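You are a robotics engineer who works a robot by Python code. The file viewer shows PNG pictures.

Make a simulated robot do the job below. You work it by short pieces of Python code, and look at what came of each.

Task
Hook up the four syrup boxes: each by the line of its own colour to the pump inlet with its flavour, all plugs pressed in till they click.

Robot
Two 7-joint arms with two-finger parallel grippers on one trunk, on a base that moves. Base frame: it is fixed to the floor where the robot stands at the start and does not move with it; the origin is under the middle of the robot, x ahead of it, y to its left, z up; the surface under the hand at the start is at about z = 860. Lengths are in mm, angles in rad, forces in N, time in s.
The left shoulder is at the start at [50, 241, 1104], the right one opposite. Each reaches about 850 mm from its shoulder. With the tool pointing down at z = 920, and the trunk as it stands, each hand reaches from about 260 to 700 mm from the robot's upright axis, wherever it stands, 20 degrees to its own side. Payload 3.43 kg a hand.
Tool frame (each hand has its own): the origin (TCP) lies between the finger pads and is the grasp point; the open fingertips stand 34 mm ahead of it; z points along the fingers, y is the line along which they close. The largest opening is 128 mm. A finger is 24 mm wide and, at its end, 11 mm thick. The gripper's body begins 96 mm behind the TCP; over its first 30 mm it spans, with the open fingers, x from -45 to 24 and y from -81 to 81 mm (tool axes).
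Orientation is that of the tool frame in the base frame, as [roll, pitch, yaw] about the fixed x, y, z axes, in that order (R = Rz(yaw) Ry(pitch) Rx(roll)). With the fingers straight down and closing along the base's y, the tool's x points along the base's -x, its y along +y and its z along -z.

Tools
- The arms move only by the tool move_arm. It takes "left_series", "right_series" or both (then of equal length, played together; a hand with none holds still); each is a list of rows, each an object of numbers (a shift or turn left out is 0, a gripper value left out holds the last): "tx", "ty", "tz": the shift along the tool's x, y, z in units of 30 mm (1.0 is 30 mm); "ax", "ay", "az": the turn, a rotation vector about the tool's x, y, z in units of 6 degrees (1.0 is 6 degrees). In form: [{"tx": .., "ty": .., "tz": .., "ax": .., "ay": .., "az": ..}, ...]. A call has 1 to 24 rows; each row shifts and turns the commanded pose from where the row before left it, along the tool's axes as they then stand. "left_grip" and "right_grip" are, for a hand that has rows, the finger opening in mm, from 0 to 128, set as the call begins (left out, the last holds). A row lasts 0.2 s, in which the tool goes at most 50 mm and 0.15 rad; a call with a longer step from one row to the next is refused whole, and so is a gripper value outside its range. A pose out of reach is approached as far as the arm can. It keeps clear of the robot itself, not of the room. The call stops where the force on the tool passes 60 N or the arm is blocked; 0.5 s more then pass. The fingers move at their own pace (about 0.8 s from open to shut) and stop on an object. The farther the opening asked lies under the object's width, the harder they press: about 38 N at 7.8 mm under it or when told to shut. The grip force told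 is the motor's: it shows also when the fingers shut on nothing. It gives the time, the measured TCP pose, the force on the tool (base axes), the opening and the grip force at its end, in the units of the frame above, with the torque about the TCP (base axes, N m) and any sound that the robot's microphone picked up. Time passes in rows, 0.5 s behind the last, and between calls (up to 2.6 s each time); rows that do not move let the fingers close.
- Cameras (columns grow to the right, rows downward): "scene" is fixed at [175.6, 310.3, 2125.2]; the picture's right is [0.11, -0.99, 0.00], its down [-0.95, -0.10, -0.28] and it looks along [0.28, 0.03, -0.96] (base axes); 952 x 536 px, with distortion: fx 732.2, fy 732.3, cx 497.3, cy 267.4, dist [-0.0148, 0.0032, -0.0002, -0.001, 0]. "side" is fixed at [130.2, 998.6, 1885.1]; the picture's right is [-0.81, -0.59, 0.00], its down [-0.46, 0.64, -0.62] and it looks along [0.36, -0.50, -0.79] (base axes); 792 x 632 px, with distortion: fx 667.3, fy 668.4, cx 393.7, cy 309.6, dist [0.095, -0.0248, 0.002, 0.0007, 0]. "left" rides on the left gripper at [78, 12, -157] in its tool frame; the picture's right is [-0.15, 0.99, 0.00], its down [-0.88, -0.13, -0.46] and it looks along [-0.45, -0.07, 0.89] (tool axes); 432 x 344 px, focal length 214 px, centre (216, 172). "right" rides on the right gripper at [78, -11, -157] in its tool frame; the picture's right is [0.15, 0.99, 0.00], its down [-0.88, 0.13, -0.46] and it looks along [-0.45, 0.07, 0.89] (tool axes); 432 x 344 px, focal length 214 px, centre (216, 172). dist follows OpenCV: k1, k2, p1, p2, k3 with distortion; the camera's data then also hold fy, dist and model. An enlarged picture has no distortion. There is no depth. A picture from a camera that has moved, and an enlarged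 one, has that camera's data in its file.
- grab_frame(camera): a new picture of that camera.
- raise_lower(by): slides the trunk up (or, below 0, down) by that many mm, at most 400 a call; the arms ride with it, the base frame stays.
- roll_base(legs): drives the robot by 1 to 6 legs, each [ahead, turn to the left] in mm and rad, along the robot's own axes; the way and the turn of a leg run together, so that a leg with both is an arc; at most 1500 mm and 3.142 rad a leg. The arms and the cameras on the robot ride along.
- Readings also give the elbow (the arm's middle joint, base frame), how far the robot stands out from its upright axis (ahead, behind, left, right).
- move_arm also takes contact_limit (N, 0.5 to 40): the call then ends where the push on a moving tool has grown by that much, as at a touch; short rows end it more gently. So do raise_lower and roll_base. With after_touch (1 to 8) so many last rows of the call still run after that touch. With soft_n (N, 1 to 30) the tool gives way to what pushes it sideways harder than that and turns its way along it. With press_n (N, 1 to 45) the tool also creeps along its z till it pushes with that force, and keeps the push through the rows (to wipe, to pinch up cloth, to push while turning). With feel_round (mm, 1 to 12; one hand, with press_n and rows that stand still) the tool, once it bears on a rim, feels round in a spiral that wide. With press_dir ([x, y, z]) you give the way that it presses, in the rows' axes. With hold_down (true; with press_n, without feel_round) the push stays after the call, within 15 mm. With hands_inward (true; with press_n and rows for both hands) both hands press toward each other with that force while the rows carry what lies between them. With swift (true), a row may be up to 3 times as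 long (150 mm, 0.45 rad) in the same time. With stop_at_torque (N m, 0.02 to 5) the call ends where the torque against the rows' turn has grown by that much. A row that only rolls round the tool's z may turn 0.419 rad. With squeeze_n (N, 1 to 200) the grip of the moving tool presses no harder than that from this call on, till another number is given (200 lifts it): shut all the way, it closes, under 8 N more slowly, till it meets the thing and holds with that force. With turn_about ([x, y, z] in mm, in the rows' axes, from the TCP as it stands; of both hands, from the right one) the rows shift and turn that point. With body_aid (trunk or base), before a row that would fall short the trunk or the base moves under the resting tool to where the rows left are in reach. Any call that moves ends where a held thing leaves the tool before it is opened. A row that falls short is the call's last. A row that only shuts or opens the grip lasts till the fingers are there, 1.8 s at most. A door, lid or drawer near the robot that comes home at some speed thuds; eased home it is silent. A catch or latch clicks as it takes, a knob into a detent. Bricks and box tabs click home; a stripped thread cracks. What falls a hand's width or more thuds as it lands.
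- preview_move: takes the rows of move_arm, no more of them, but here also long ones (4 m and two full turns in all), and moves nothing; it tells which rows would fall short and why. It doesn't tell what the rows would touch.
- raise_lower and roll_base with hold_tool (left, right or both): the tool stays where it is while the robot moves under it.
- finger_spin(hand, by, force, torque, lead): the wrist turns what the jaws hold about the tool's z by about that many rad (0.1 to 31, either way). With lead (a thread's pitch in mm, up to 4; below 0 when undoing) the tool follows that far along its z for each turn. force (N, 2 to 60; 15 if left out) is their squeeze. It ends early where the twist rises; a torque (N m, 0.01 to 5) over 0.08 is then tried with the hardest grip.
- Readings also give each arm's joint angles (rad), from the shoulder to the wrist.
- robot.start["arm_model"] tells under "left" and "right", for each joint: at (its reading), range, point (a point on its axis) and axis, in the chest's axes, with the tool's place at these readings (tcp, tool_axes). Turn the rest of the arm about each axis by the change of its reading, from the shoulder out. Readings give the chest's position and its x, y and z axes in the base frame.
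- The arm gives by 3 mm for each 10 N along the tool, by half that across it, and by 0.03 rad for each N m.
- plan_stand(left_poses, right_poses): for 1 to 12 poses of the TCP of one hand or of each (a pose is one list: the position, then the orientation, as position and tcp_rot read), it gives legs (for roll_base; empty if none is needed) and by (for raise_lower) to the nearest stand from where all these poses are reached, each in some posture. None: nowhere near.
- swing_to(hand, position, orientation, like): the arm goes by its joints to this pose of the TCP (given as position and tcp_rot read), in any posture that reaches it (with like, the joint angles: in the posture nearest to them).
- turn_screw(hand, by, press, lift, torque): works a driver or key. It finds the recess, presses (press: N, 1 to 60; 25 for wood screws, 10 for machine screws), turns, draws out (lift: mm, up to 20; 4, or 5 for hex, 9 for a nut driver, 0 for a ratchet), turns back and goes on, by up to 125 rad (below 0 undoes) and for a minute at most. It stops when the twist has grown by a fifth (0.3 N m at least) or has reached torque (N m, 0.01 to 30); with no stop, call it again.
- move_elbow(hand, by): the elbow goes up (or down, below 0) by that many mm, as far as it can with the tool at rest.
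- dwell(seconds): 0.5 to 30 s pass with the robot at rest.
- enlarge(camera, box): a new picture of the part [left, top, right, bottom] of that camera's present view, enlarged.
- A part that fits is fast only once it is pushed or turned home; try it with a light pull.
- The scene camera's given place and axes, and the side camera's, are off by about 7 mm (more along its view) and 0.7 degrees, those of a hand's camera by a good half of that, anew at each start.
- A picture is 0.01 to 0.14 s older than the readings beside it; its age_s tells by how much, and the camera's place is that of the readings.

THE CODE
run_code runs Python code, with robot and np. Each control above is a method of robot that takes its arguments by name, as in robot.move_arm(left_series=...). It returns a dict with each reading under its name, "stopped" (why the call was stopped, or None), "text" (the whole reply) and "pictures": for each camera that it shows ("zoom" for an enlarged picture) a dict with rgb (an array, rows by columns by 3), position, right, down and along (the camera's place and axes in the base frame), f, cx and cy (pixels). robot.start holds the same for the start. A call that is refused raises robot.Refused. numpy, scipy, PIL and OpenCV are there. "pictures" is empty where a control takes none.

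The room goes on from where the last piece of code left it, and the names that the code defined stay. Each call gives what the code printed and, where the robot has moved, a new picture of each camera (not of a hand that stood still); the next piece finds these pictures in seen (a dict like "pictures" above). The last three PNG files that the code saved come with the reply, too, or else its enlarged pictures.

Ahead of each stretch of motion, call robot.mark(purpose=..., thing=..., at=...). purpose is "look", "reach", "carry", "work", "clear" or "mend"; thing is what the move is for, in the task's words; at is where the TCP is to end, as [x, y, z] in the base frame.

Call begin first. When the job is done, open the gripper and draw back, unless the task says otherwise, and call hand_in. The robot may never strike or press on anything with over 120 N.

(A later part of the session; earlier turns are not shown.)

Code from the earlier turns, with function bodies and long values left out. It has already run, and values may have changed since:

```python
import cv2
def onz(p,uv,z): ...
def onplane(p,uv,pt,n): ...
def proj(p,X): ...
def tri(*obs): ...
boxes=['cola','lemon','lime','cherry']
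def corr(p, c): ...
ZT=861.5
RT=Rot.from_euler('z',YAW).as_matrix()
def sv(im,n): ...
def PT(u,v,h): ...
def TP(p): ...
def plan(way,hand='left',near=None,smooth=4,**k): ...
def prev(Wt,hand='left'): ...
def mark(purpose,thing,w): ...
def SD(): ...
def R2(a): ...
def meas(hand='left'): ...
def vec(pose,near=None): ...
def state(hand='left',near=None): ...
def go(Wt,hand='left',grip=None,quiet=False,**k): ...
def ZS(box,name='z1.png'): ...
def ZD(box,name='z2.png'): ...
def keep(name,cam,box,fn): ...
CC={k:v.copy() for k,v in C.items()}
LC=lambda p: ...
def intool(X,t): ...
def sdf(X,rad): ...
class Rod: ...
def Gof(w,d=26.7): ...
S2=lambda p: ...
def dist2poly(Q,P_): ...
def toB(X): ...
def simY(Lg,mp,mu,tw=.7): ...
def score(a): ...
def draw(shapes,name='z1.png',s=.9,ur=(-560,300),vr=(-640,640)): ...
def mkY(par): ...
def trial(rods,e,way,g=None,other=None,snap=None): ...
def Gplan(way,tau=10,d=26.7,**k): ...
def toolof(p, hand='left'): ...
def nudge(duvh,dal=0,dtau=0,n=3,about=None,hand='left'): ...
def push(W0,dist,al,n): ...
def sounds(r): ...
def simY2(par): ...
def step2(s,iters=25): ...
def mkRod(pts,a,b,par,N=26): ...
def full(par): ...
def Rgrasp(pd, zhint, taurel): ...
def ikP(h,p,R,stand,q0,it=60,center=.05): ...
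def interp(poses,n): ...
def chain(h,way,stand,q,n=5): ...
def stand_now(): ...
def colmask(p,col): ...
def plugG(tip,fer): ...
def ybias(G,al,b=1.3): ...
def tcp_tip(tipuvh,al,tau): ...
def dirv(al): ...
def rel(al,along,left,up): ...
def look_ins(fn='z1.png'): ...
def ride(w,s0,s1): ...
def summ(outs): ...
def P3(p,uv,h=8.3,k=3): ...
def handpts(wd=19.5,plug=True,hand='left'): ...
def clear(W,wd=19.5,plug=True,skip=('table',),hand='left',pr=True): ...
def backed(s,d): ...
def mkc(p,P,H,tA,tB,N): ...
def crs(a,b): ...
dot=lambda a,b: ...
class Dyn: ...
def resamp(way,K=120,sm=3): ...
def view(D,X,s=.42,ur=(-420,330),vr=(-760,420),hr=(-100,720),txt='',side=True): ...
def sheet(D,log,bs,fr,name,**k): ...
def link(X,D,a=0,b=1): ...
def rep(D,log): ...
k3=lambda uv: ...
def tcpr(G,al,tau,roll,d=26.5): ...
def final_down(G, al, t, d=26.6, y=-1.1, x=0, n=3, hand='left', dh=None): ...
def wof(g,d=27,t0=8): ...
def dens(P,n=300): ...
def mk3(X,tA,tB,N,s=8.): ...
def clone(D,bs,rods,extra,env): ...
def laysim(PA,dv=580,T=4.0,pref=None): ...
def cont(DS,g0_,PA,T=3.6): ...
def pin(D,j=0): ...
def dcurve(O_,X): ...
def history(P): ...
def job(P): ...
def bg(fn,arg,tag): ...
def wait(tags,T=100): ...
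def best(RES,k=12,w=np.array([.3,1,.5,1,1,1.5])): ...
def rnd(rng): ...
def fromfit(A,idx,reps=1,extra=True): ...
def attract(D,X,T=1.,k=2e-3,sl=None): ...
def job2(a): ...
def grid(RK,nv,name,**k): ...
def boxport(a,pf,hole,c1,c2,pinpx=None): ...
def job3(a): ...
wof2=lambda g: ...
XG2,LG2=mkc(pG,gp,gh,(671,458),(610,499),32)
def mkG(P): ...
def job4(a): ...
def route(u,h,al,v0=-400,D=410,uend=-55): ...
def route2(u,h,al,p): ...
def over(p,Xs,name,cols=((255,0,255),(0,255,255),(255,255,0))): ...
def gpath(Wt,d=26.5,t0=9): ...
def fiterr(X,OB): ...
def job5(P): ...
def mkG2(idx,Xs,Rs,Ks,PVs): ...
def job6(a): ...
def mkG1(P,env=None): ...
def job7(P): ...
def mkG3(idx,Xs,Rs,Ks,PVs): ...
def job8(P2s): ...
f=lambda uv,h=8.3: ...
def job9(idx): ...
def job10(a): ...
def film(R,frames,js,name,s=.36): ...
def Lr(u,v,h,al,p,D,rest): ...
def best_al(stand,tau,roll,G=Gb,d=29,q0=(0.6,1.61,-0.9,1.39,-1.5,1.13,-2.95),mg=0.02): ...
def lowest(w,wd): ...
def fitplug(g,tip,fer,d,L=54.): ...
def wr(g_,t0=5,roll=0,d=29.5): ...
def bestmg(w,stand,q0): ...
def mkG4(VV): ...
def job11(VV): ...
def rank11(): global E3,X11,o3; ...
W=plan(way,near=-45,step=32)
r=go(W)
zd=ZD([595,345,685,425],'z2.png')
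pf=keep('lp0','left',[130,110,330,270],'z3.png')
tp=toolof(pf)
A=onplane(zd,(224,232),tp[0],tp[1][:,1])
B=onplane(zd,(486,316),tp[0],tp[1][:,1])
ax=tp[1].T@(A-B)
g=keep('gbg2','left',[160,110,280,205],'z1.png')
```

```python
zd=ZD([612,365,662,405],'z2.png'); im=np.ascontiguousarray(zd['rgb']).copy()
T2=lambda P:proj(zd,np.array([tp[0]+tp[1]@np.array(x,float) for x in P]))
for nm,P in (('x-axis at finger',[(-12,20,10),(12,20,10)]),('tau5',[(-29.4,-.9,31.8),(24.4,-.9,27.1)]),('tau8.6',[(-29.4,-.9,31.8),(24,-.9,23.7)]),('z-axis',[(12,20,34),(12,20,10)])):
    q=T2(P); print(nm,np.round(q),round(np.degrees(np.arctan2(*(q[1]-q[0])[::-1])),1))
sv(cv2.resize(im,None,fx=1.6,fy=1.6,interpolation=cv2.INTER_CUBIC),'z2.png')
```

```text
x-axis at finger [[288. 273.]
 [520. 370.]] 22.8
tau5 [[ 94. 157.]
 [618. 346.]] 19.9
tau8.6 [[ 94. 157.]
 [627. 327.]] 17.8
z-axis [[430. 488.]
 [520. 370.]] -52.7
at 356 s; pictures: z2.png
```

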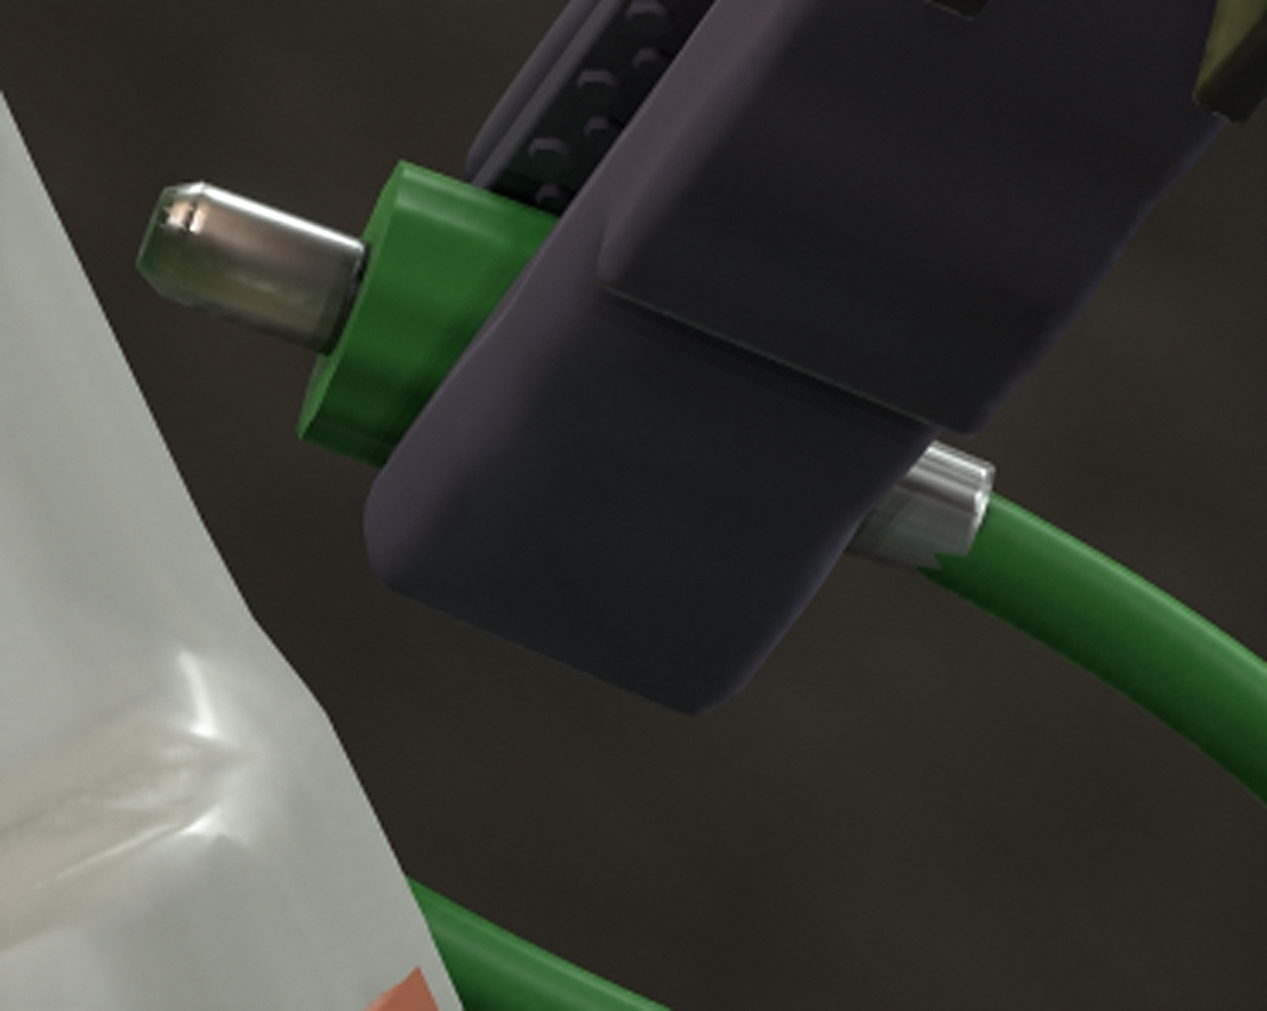

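```python
PIN=np.array([-28.9,-0.8,30.8])
W=plan([tcp_tip((-372,14.5,62),0,6.2),tcp_tip((-369,13.2,41.5),0,6.2)],near=0,step=14); t_=prev(W); print(len(W),t_); c_=clear(W,wd=17.6)
if t_.startswith('every'):
    r=go(W,contact_limit=8)
    pf=keep('lp1','left',[110,90,350,282],'z3.png'); sv(cv2.resize(pf['rgb'],None,fx=3,fy=3,interpolation=cv2.INTER_CUBIC),'z3.png')
    a=keep('lp2','left',[180,130,270,202],'z1.png'); sv(cv2.resize(a['rgb'],None,fx=3,fy=3,interpolation=cv2.INTER_CUBIC),'z1.png')
```

```text
7 every row is in reach
{'lime': (11, 6.0, (-32, 0, 33))}
left meas [-401.6   15.4   70.1    0.1    6.4    0.4] aim [-401.1   14.    69.    -0.     6.2    0. ] F [ 1.2 -1.1  0.1] T [-0.02, -0.07, -0.03] w 17.4 gf 38.1 q [-0.98, 2.47, 0.71, 2.07, -1.39, 1.07, -0.44]
t 359.5 stopped None {} base [-145.3, 616.9, -1.346] chest [-143.4, 616.7, 1204.0]
at 361 s; pictures: scene, left, side, z3.png, z1.png
```

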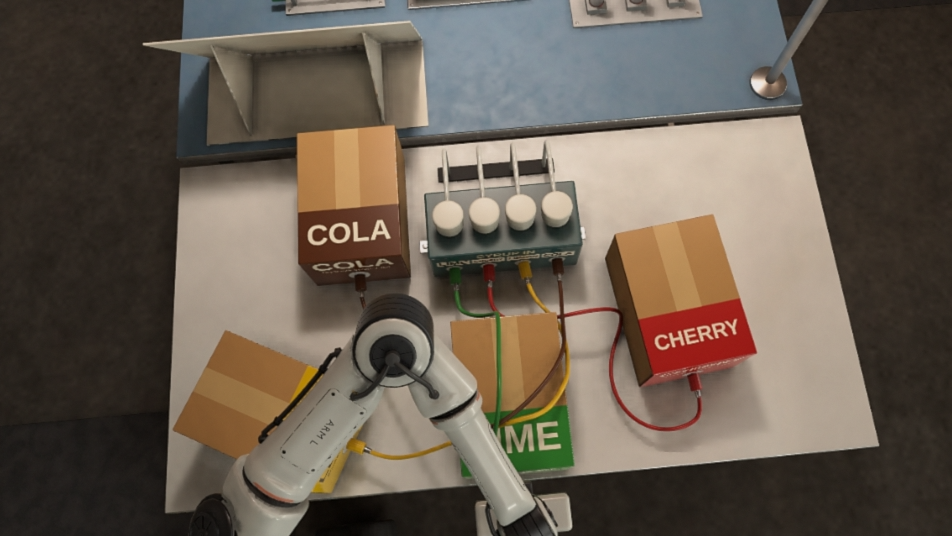

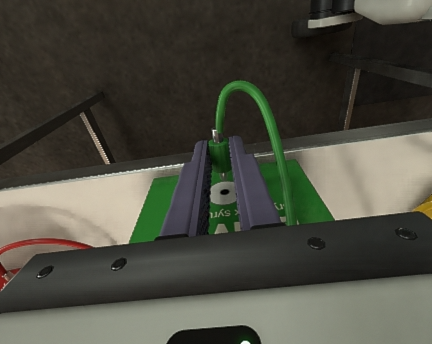

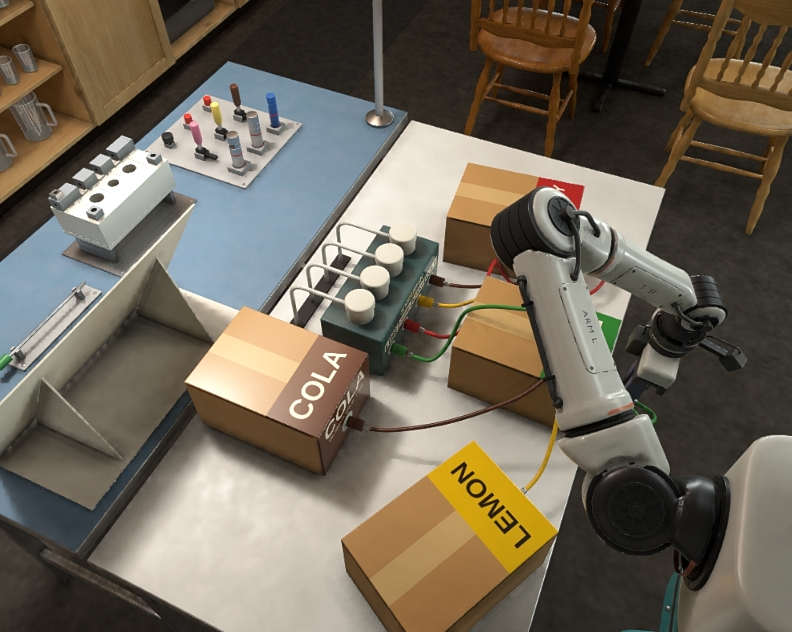

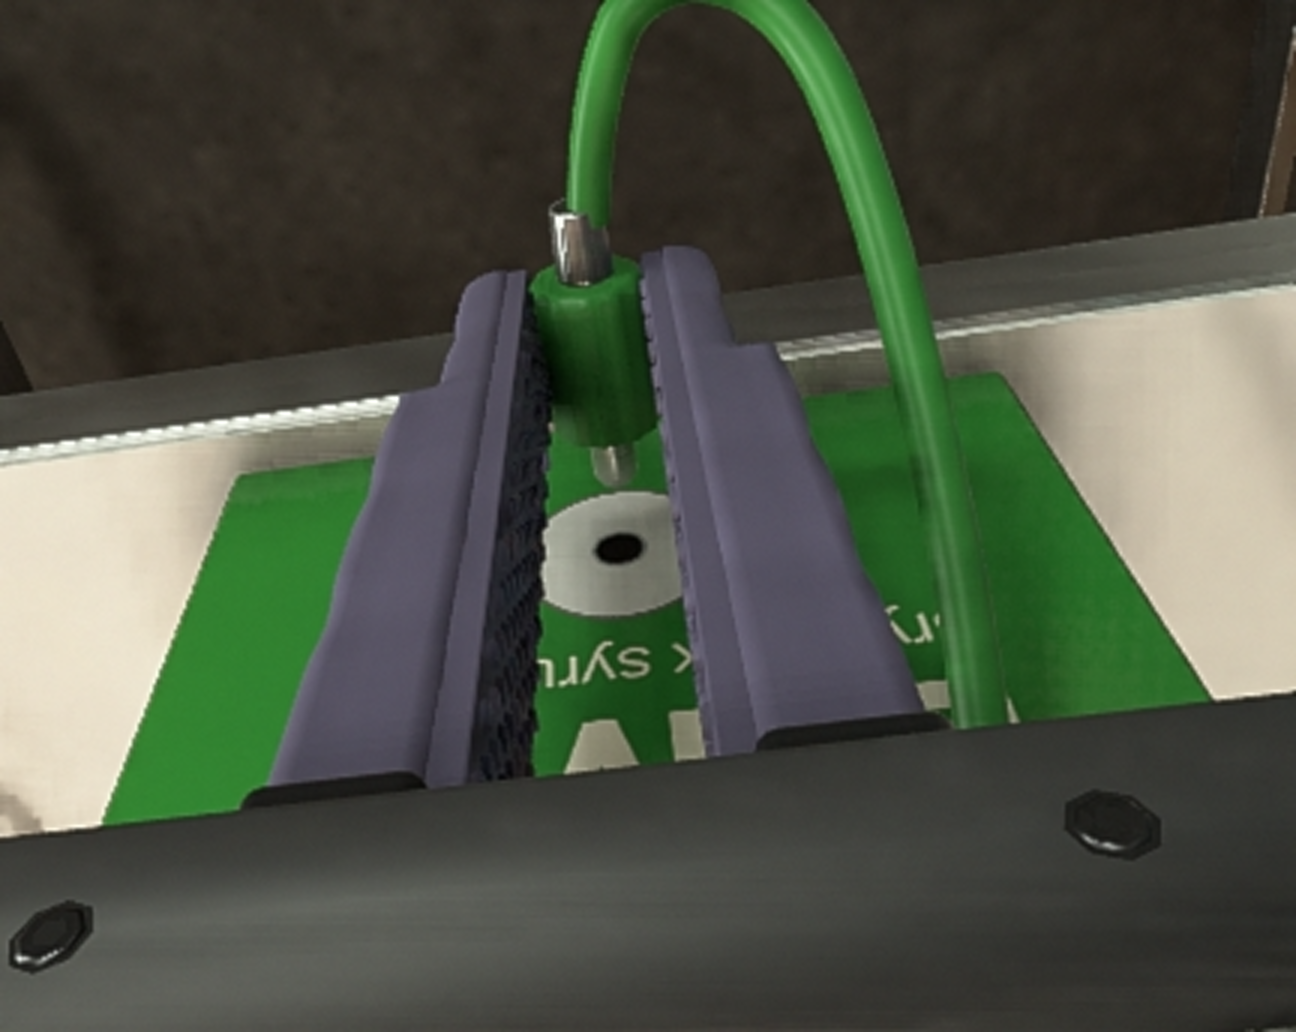

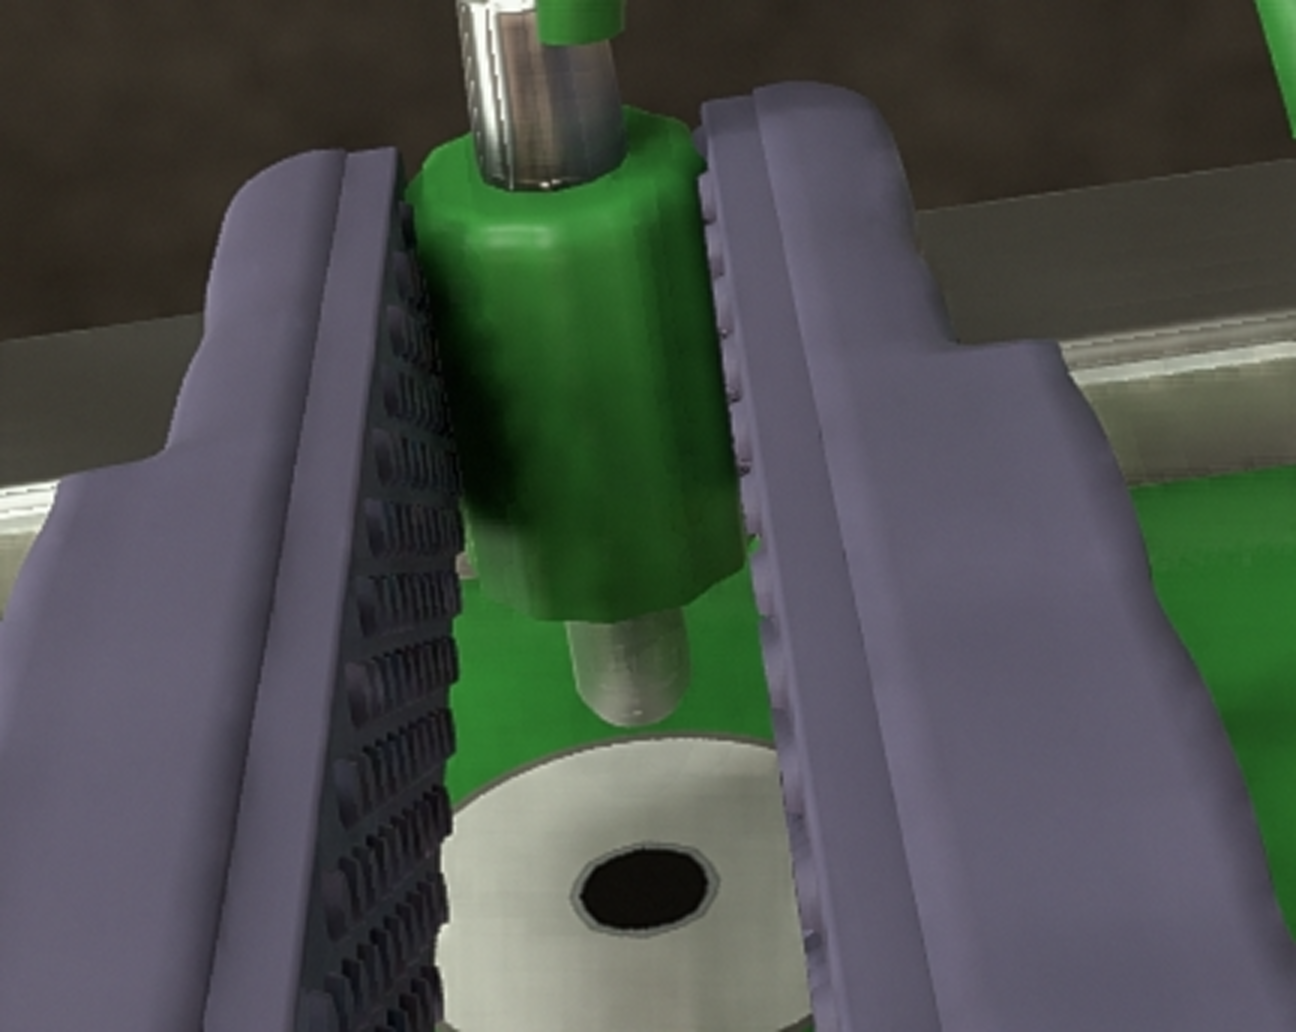

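```python
o,yaw=boxport(a,pf,(644,889),(237,477),(1000,372))
ta=toolof(a); A_=LC(a)
for u_ in(-359,-357,-355):
    H=TP(onplane(A_,k3((644,889)),PT(u_,0,0),RT@dirv(0))); print(u_,H,H-TP(ta[0]+ta[1]@PIN))
# hole size against the pin's width as a depth check
print('hole w px',np.hypot(708-580,897-881),'pin w px',690-573)
```

```text
width 169.9 yaw 0.2 H [-355.4   12.2   41.6] pin [-370.3   13.7   40.9] pin px [637.8 712.8] tool [-402.4   14.2   68.2    0.2    6.4    0.5] dz [ 0.   0.  -0.1]
along,left,up [14.9 -1.5  0.7]
-359 [-359.    12.4   46. ] [11.3 -1.3  5.2]
-357 [-357.    12.3   43.6] [13.3 -1.4  2.7]
-355 [-355.    12.2   41.1] [15.3 -1.5  0.3]
hole w px 128.9961239727768 pin w px 117
at 361 s; pictures: none, as the robot has not moved
```

```python
W=push(nudge([12,-1.5,-0.4],dal=0,dtau=0,n=3),16.5,0.2,8)
mark('work','press the green plug into the LIME box port',W[-1])
r=go(W,contact_limit=10); print(sounds(r)); print('moved',np.round(vec(meas('left'))-vec(ta),1))
a2=keep('lp3','left',[180,130,270,202],'z1.png'); print(np.round(vec(toolof(a2))-vec(ta),1))
```

```text
left meas [-388.4   13.6   69.6    0.1    5.8    0.2] aim [-372.6   12.5   68.6   -0.     6.2    0. ] F [-3.5  0.4  0.9] T [0.01, 0.11, -0.01] w 17.4 gf 37.8 q [-0.97, 2.42, 0.7, 2.07, -1.4, 1.08, -0.48]
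t 364.3 stopped stopped in row 8 (left hand): the force on the tool changed by as much as was asked; the commanded pose now lies on the row's line, as far along as the tool got {'stopped in row 8 (left hand)': "the force on the tool changed by as much as was asked; the commanded pose now lies on the row's line, as far along as the tool got"} base [-145.2, 617.0, -1.346] chest [-143.3, 615.2, 1203.2]
[]
moved [14.  -0.6  1.4 -0.2 -0.6 -0.3]
[13.3 -1.9 -0.1 -0.2 -0.6 -0.2]
at 364 s; pictures: scene, left, side, z1.png
```

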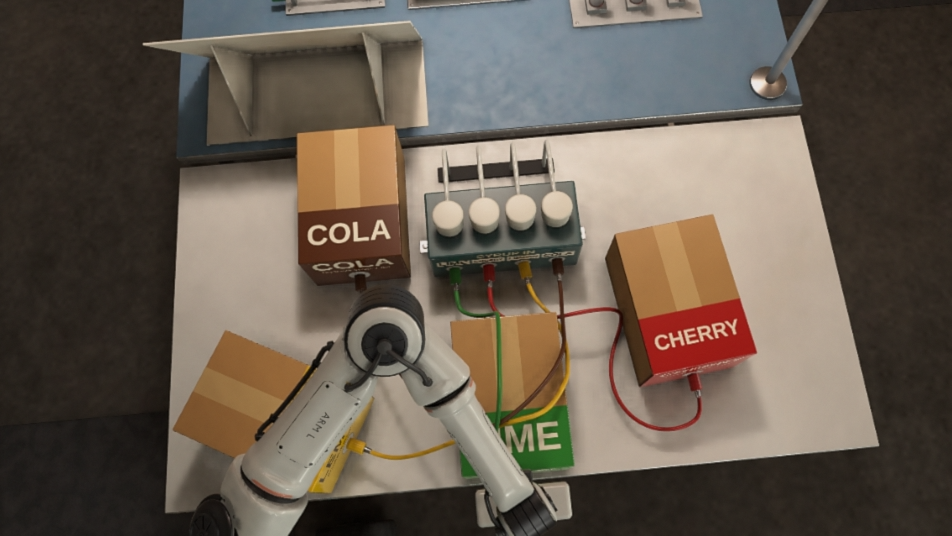

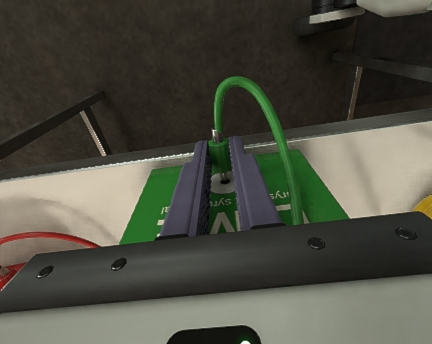

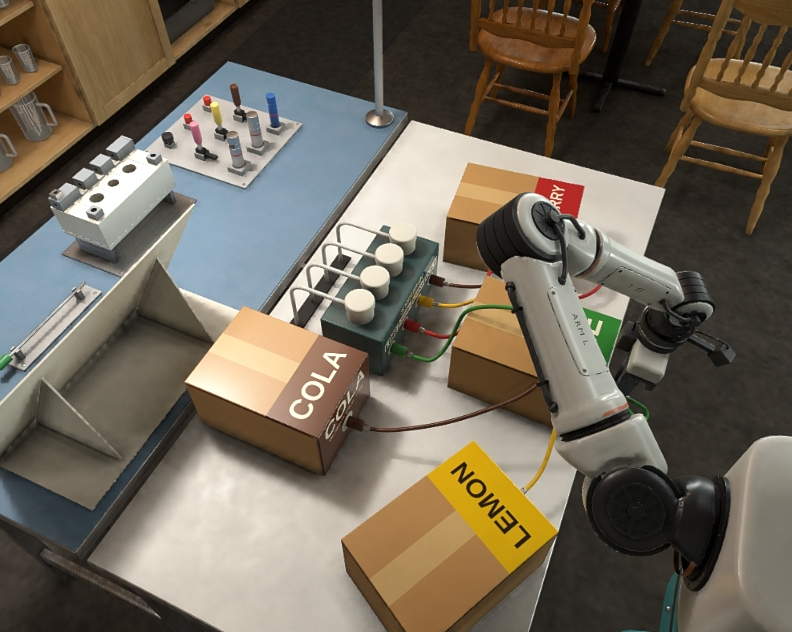

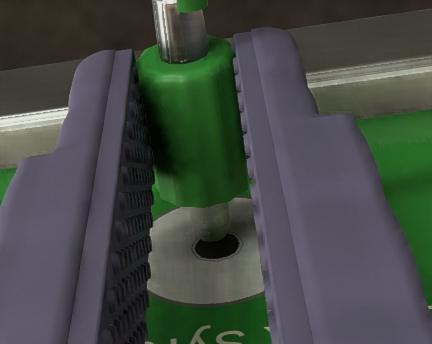

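```python
sv(cv2.resize(a2['rgb'],None,fx=3,fy=3,interpolation=cv2.INTER_CUBIC),'z1.png')
t2=toolof(a2); Pn=TP(t2[0]+t2[1]@PIN); print('pin',Pn,proj(LC(a2),t2[0]+t2[1]@PIN)[0]*3+1)
H=TP(onplane(LC(a2),k3((653,741)),PT(*Pn),RT@dirv(0))); print(H,H-Pn)
X,e=tri((LC(a2),k3((653,741))),(LC(a),k3((644,889)))); print(TP(X),e)
print(r['text'][:900])
```

```text
pin [-357.2   11.6   40.4] [637.8 712.8]
[-357.2   12.5   43.9] [0.  0.9 3.5]
[-356.9   12.4   43.5] [0.1, 0.1]
time: 364.3
left_position: [183.8, 289.0, 931.1]
left_tcp_rot: [3.138, 0.102, -2.937]
left_ft_force: [-3.5, -0.3, 0.9]
left_wrist_torque: [-0.01, 0.11, -0.01]
left_gripper_width: 17.4
left_gripper_force: 37.8
left_joint angles: [-0.974, 2.416, 0.7, 2.07, -1.405, 1.084, -0.482]
left_elbow: [339.3, 464.9, 1326.6]
right_position: [-400.8, 269.3, 1260.4]
right_tcp_rot: [-3.141, -0.117, 0.336]
right_ft_force: [0.4, -0.3, 0.5]
right_wrist_torque: [0.01, 0.0, 0.01]
right_gripper_width: 40.0
right_gripper_force: 0.0
right_joint angles: [2.96, 1.162, -2.173, 1.885, -0.754, 2.011, -0.88]
right_elbow: [-629.8, 416.6, 1338.3]
left joints allow a turn about the tool's z of: [2.443, -3.491]
trunk travel left (down, up): [-374.0, 27.0]
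robot x, y, heading: [-145.2, 617.0, -1.346]
stands out: [459.0, 280.0, 509.0, 589.0]
chest position: [-143.3, 615.2, 1203.2]
chest axes: [[0.2249, -0.9744, 0.0], [0.974
at 364 s; pictures: z1.png
```

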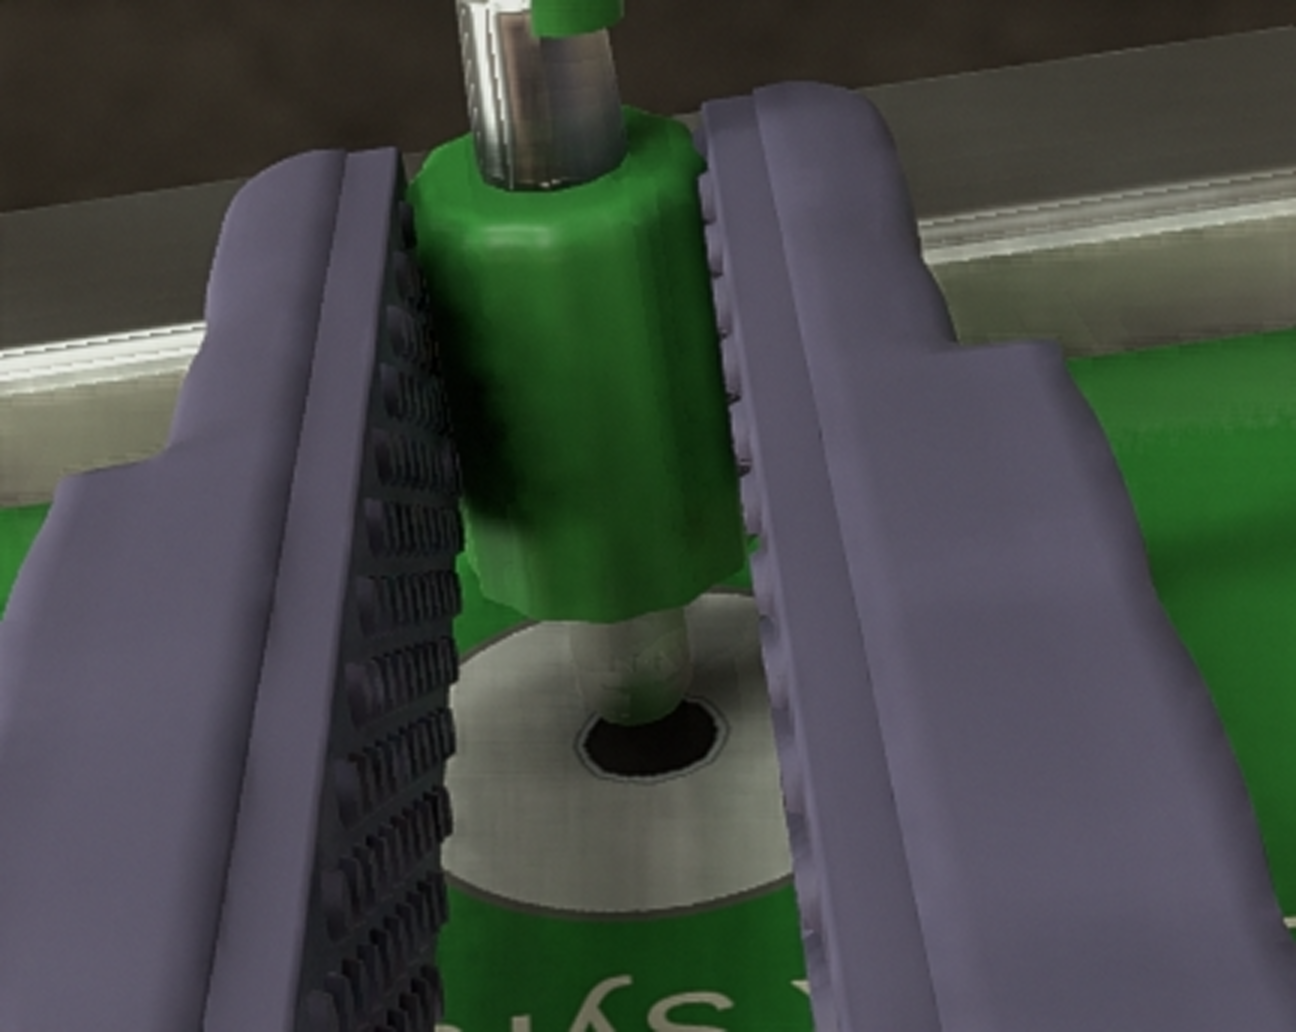

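```python
s_=state(near=0)
W=push(np.array([s_+[-2,0.3,1.5,0,0,0],s_+[-2,0.7,4.0,0,0,0],s_+[-1,0.7,4.0,0,0,0]]),15,0.2,7)
mark('work','press the green plug into the LIME box port',W[-1])
r=go(W,contact_limit=11); print(sounds(r))
a3=keep('lp4','left',[180,130,270,202],'z1.png'); print(np.round(vec(toolof(a3))-vec(t2),1)); sv(cv2.resize(a3['rgb'],None,fx=2,fy=2,interpolation=cv2.INTER_CUBIC),'z1.png')
```

```text
left meas [-379.1   15.    74.2   -0.1    5.7    0.1] aim [-374.4   14.3   73.6    0.1    5.8    0.2] F [-3.7  1.   1.9] T [0.07, 0.04, 0.01] w 17.4 gf 38.2 q [-0.95, 2.39, 0.69, 2.08, -1.4, 1.09, -0.51]
t 367.1 stopped stopped in row 10 (left hand): the force on the tool changed by as much as was asked; the commanded pose now lies on the row's line, as far along as the tool got {'stopped in row 10 (left hand)': "the force on the tool changed by as much as was asked; the commanded pose now lies on the row's line, as far along as the tool got"} base [-145.2, 617.0, -1.346] chest [-143.4, 615.2, 1203.3]
[]
[10.1  1.5  4.2 -0.1 -0.  -0.2]
at 367 s; pictures: scene, left, side, z1.png
```

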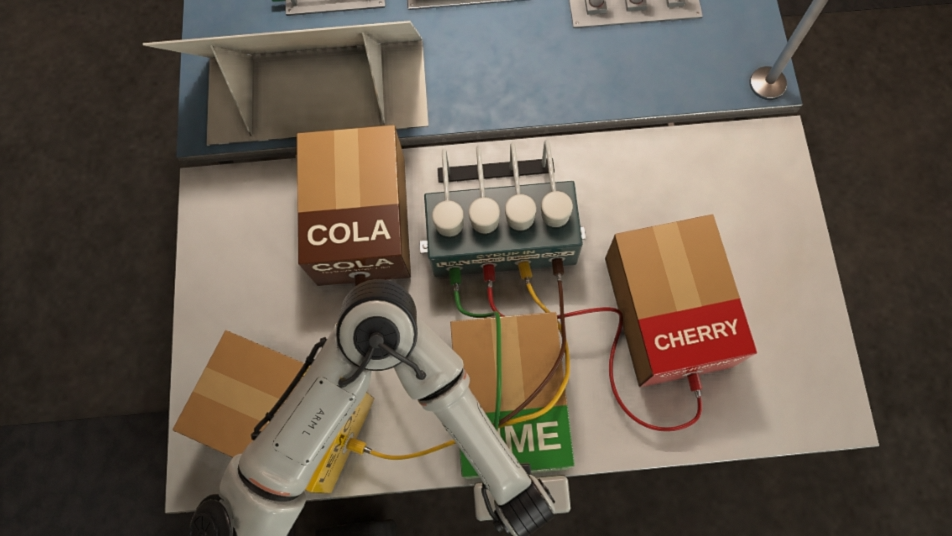

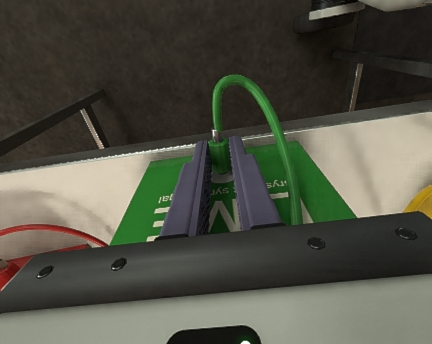

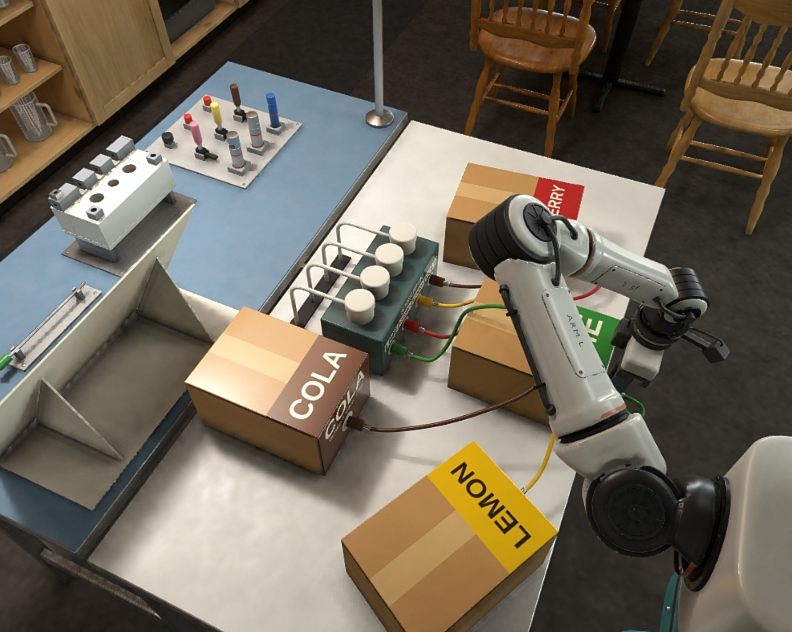

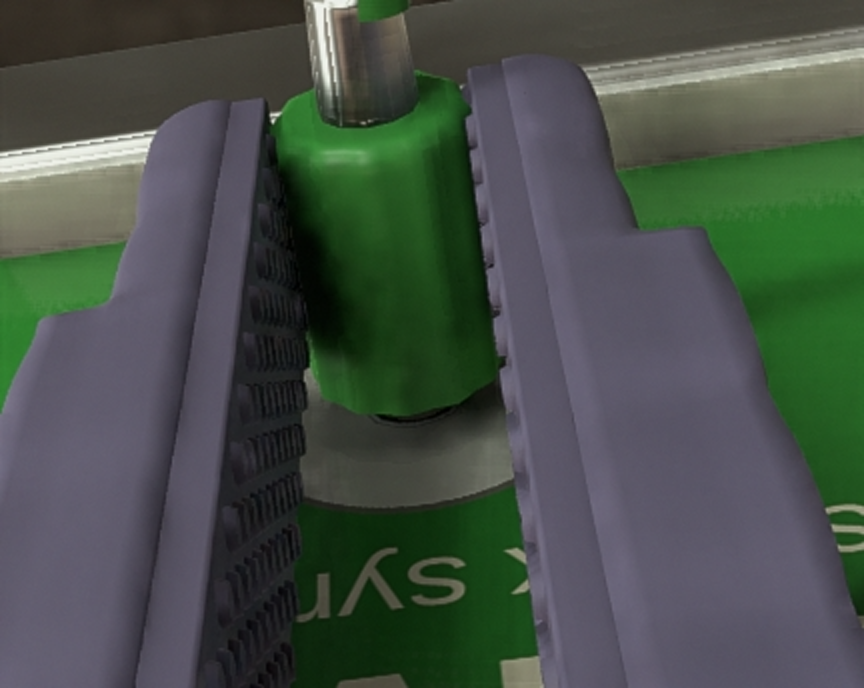

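```python
r=go(nudge([13.5,0.2,0.3],dtau=1.2,n=1)); print(sounds(r))
a4=keep('lp5','left',[180,130,270,202],'z1.png'); print(np.round(vec(toolof(a4))-vec(t2),1)); sv(cv2.resize(a4['rgb'],None,fx=2,fy=2,interpolation=cv2.INTER_CUBIC),'z1.png')
```

```text
left meas [-375.9   13.6   73.6   -0.2    5.4    0.1] aim [-366.2   15.2   73.8   -0.1    6.9    0.1] F [-19.2  -0.6  -1. ] T [0.01, 0.64, 0.03] w 17.4 gf 37.8 q [-0.94, 2.37, 0.67, 2.08, -1.4, 1.09, -0.53]
t 367.5 stopped None {'heard': 'snap'} base [-145.5, 616.9, -1.348] chest [-145.7, 615.8, 1204.3]
['heard: snap']
[14.2 -0.2  4.2 -0.3 -0.2  0.1]
at 368 s; pictures: scene, left, side, z1.png
```

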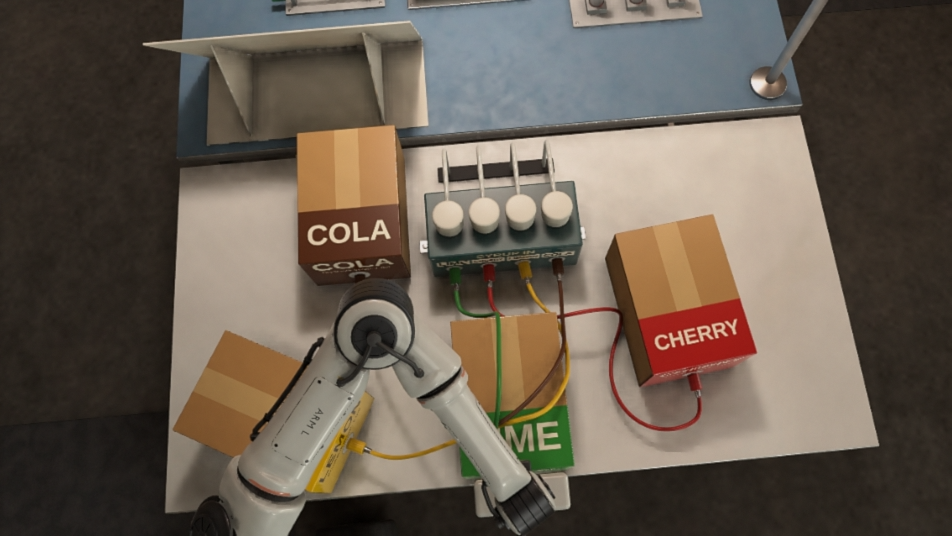

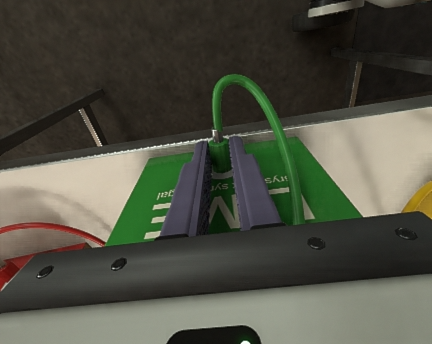

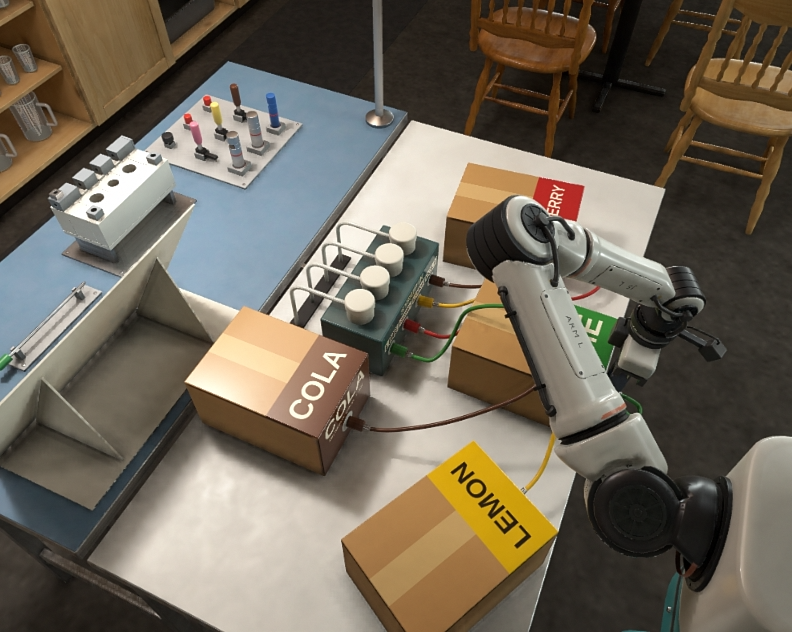

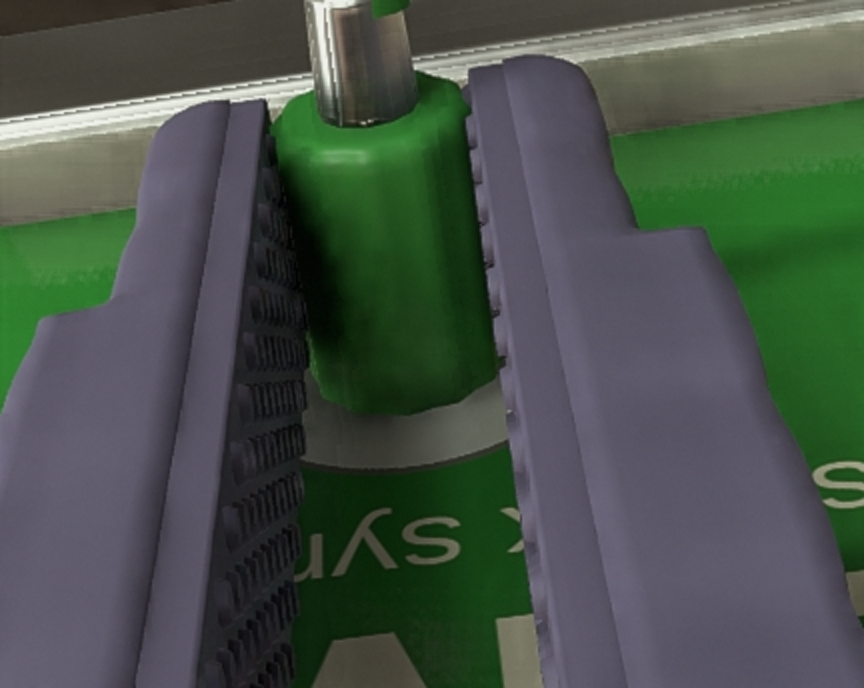

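```python
S0=corr(robot.start['pictures']['scene'],CC['scene']); D0=corr(robot.start['pictures']['side'],CC['side'])
im=S0['rgb']; crop=cv2.resize(np.ascontiguousarray(im[250:450,285:585]),None,fx=5,fy=5,interpolation=cv2.INTER_CUBIC); sv(crop,'z1.png')
im=D0['rgb']; crop=cv2.resize(np.ascontiguousarray(im[250:545,320:600]),None,fx=4,fy=4,interpolation=cv2.INTER_CUBIC); sv(crop,'z2.png')
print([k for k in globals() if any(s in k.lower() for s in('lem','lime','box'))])
```

```text
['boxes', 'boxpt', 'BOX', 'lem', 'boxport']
at 368 s; pictures: z1.png, z2.png
```

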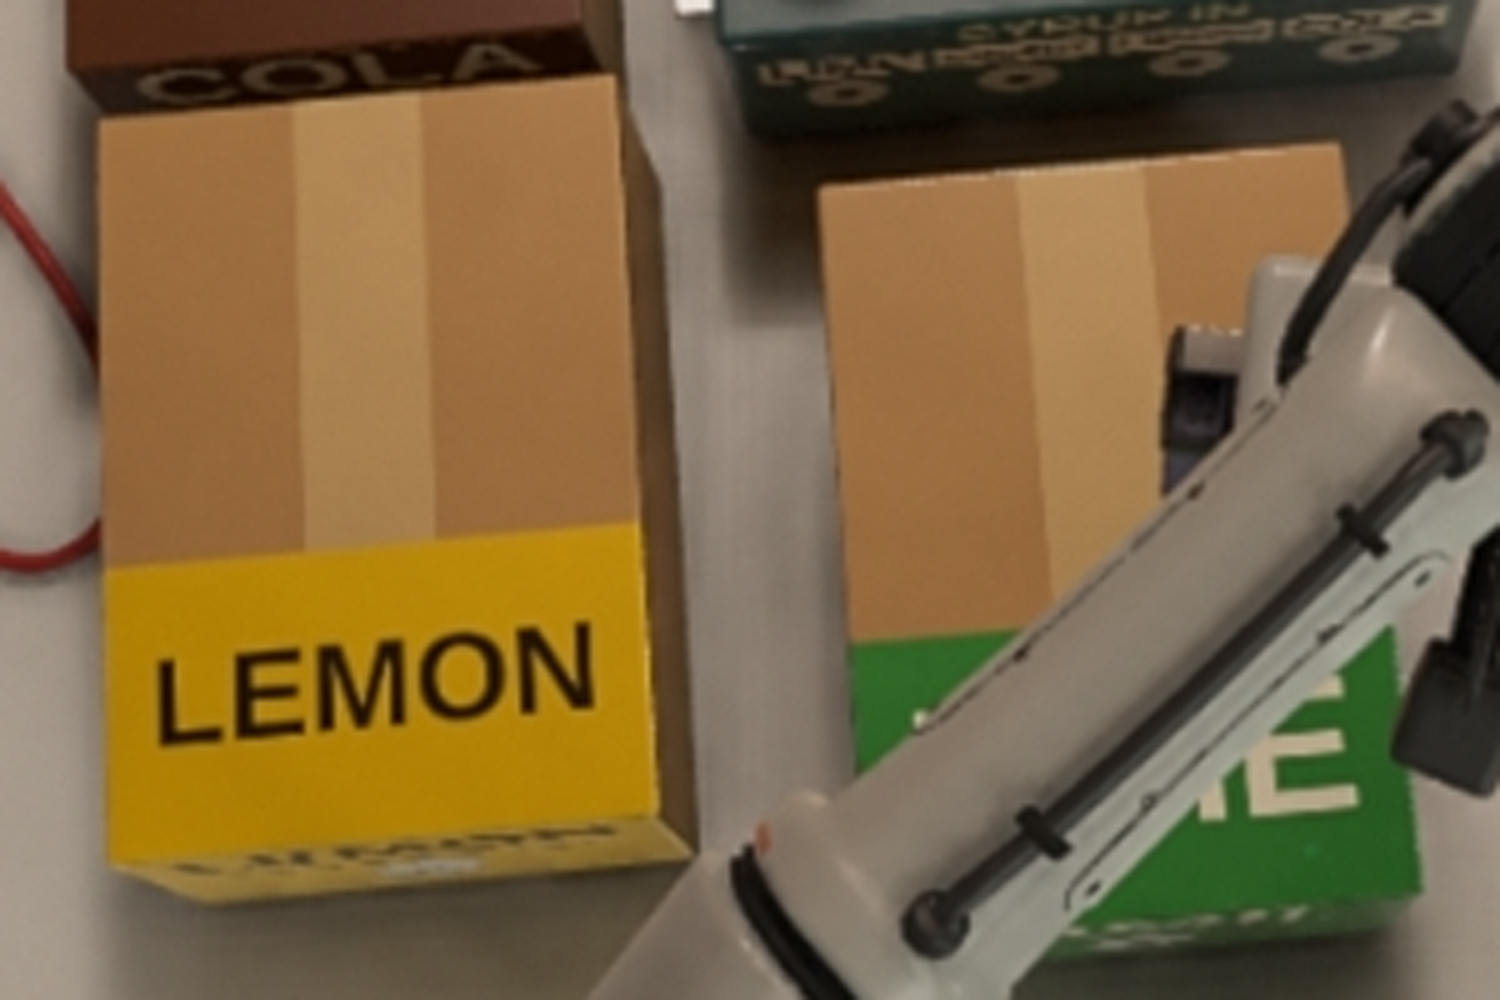

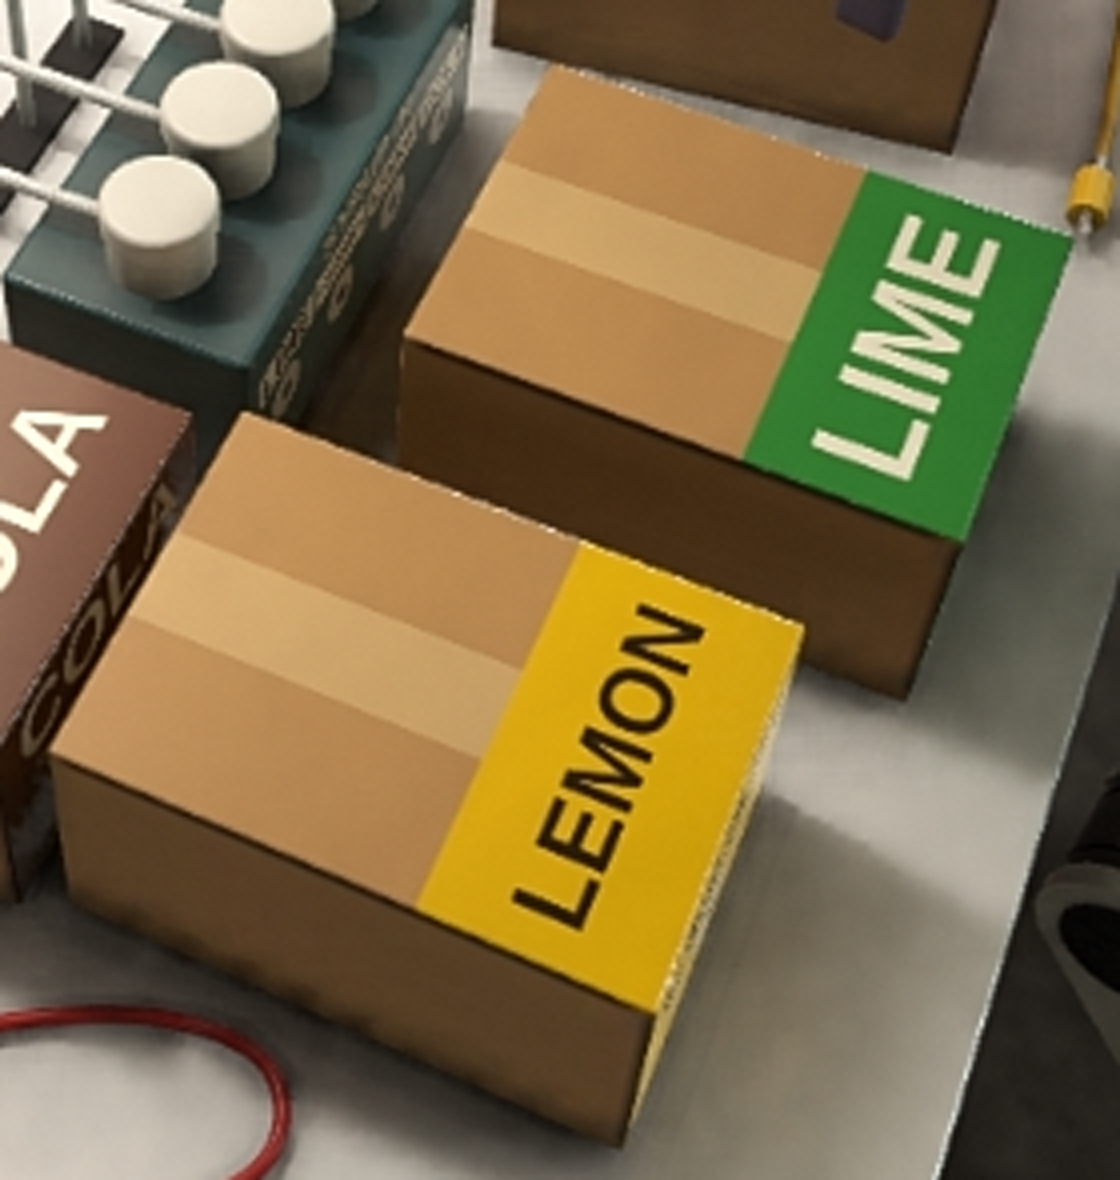

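```python
def top(p_,pts,off=(0,0),k=1): return np.array([TP(onz(p_,((x+.5)/k-.5+off[0],(y+.5)/k-.5+off[1]),ZT+128))[:2] for x,y in pts])
def rect(P,names):
    # names: corners as (sx,sy) in box axes
    M=np.array(names)*[120,85]; Pc=P-P.mean(0); Mc=M-M.mean(0); a=np.arctan2((Mc[:,0]*Pc[:,1]-Mc[:,1]*Pc[:,0]).sum(),(Mc*Pc).sum()); c=P.mean(0)-R2(a)@M.mean(0)
    return np.round(np.r_[c,np.degrees(a)],1),np.round(np.abs(c+M@R2(a).T-P).max(),1)
C4=[(1,1),(1,-1),(-1,-1),(-1,1)]
print('LEMON0 scene',rect(top(S0,[(99,121),(614,75),(657,817),(108,865)],(285,250),5),C4))
print('LEMON0 side',rect(top(D0,[(50,752),(243,410),(803,626),(655,1012)],(320,250),4),C4))
print('LIME0 scene',rect(top(S0,[(817,187),(1339,142),(1423,889)],(285,250),5),C4[:3]))
print('LIME0 side',rect(top(D0,[(404,335),(553,65),(1074,238),(963,540)],(320,250),4),C4))
print(boxes if not callable(boxes) else 'fn')
zs=ZS([160,250,600,500],'z1.png'); zd=ZD([170,290,640,632],'z2.png')
```

```text
LEMON0 scene (array([-135.8,  243.7,    0.1]), np.float64(1.3))
LEMON0 side (array([-135.3,  242.3,    0.1]), np.float64(1.3))
LIME0 scene (array([-179.5,   12.8,   -0.2]), np.float64(1.4))
LIME0 side (array([-180.1,   11.2,   -0.1]), np.float64(1.7))
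['cola', 'lemon', 'lime', 'cherry']
at 368 s; pictures: z1.png, z2.png
```

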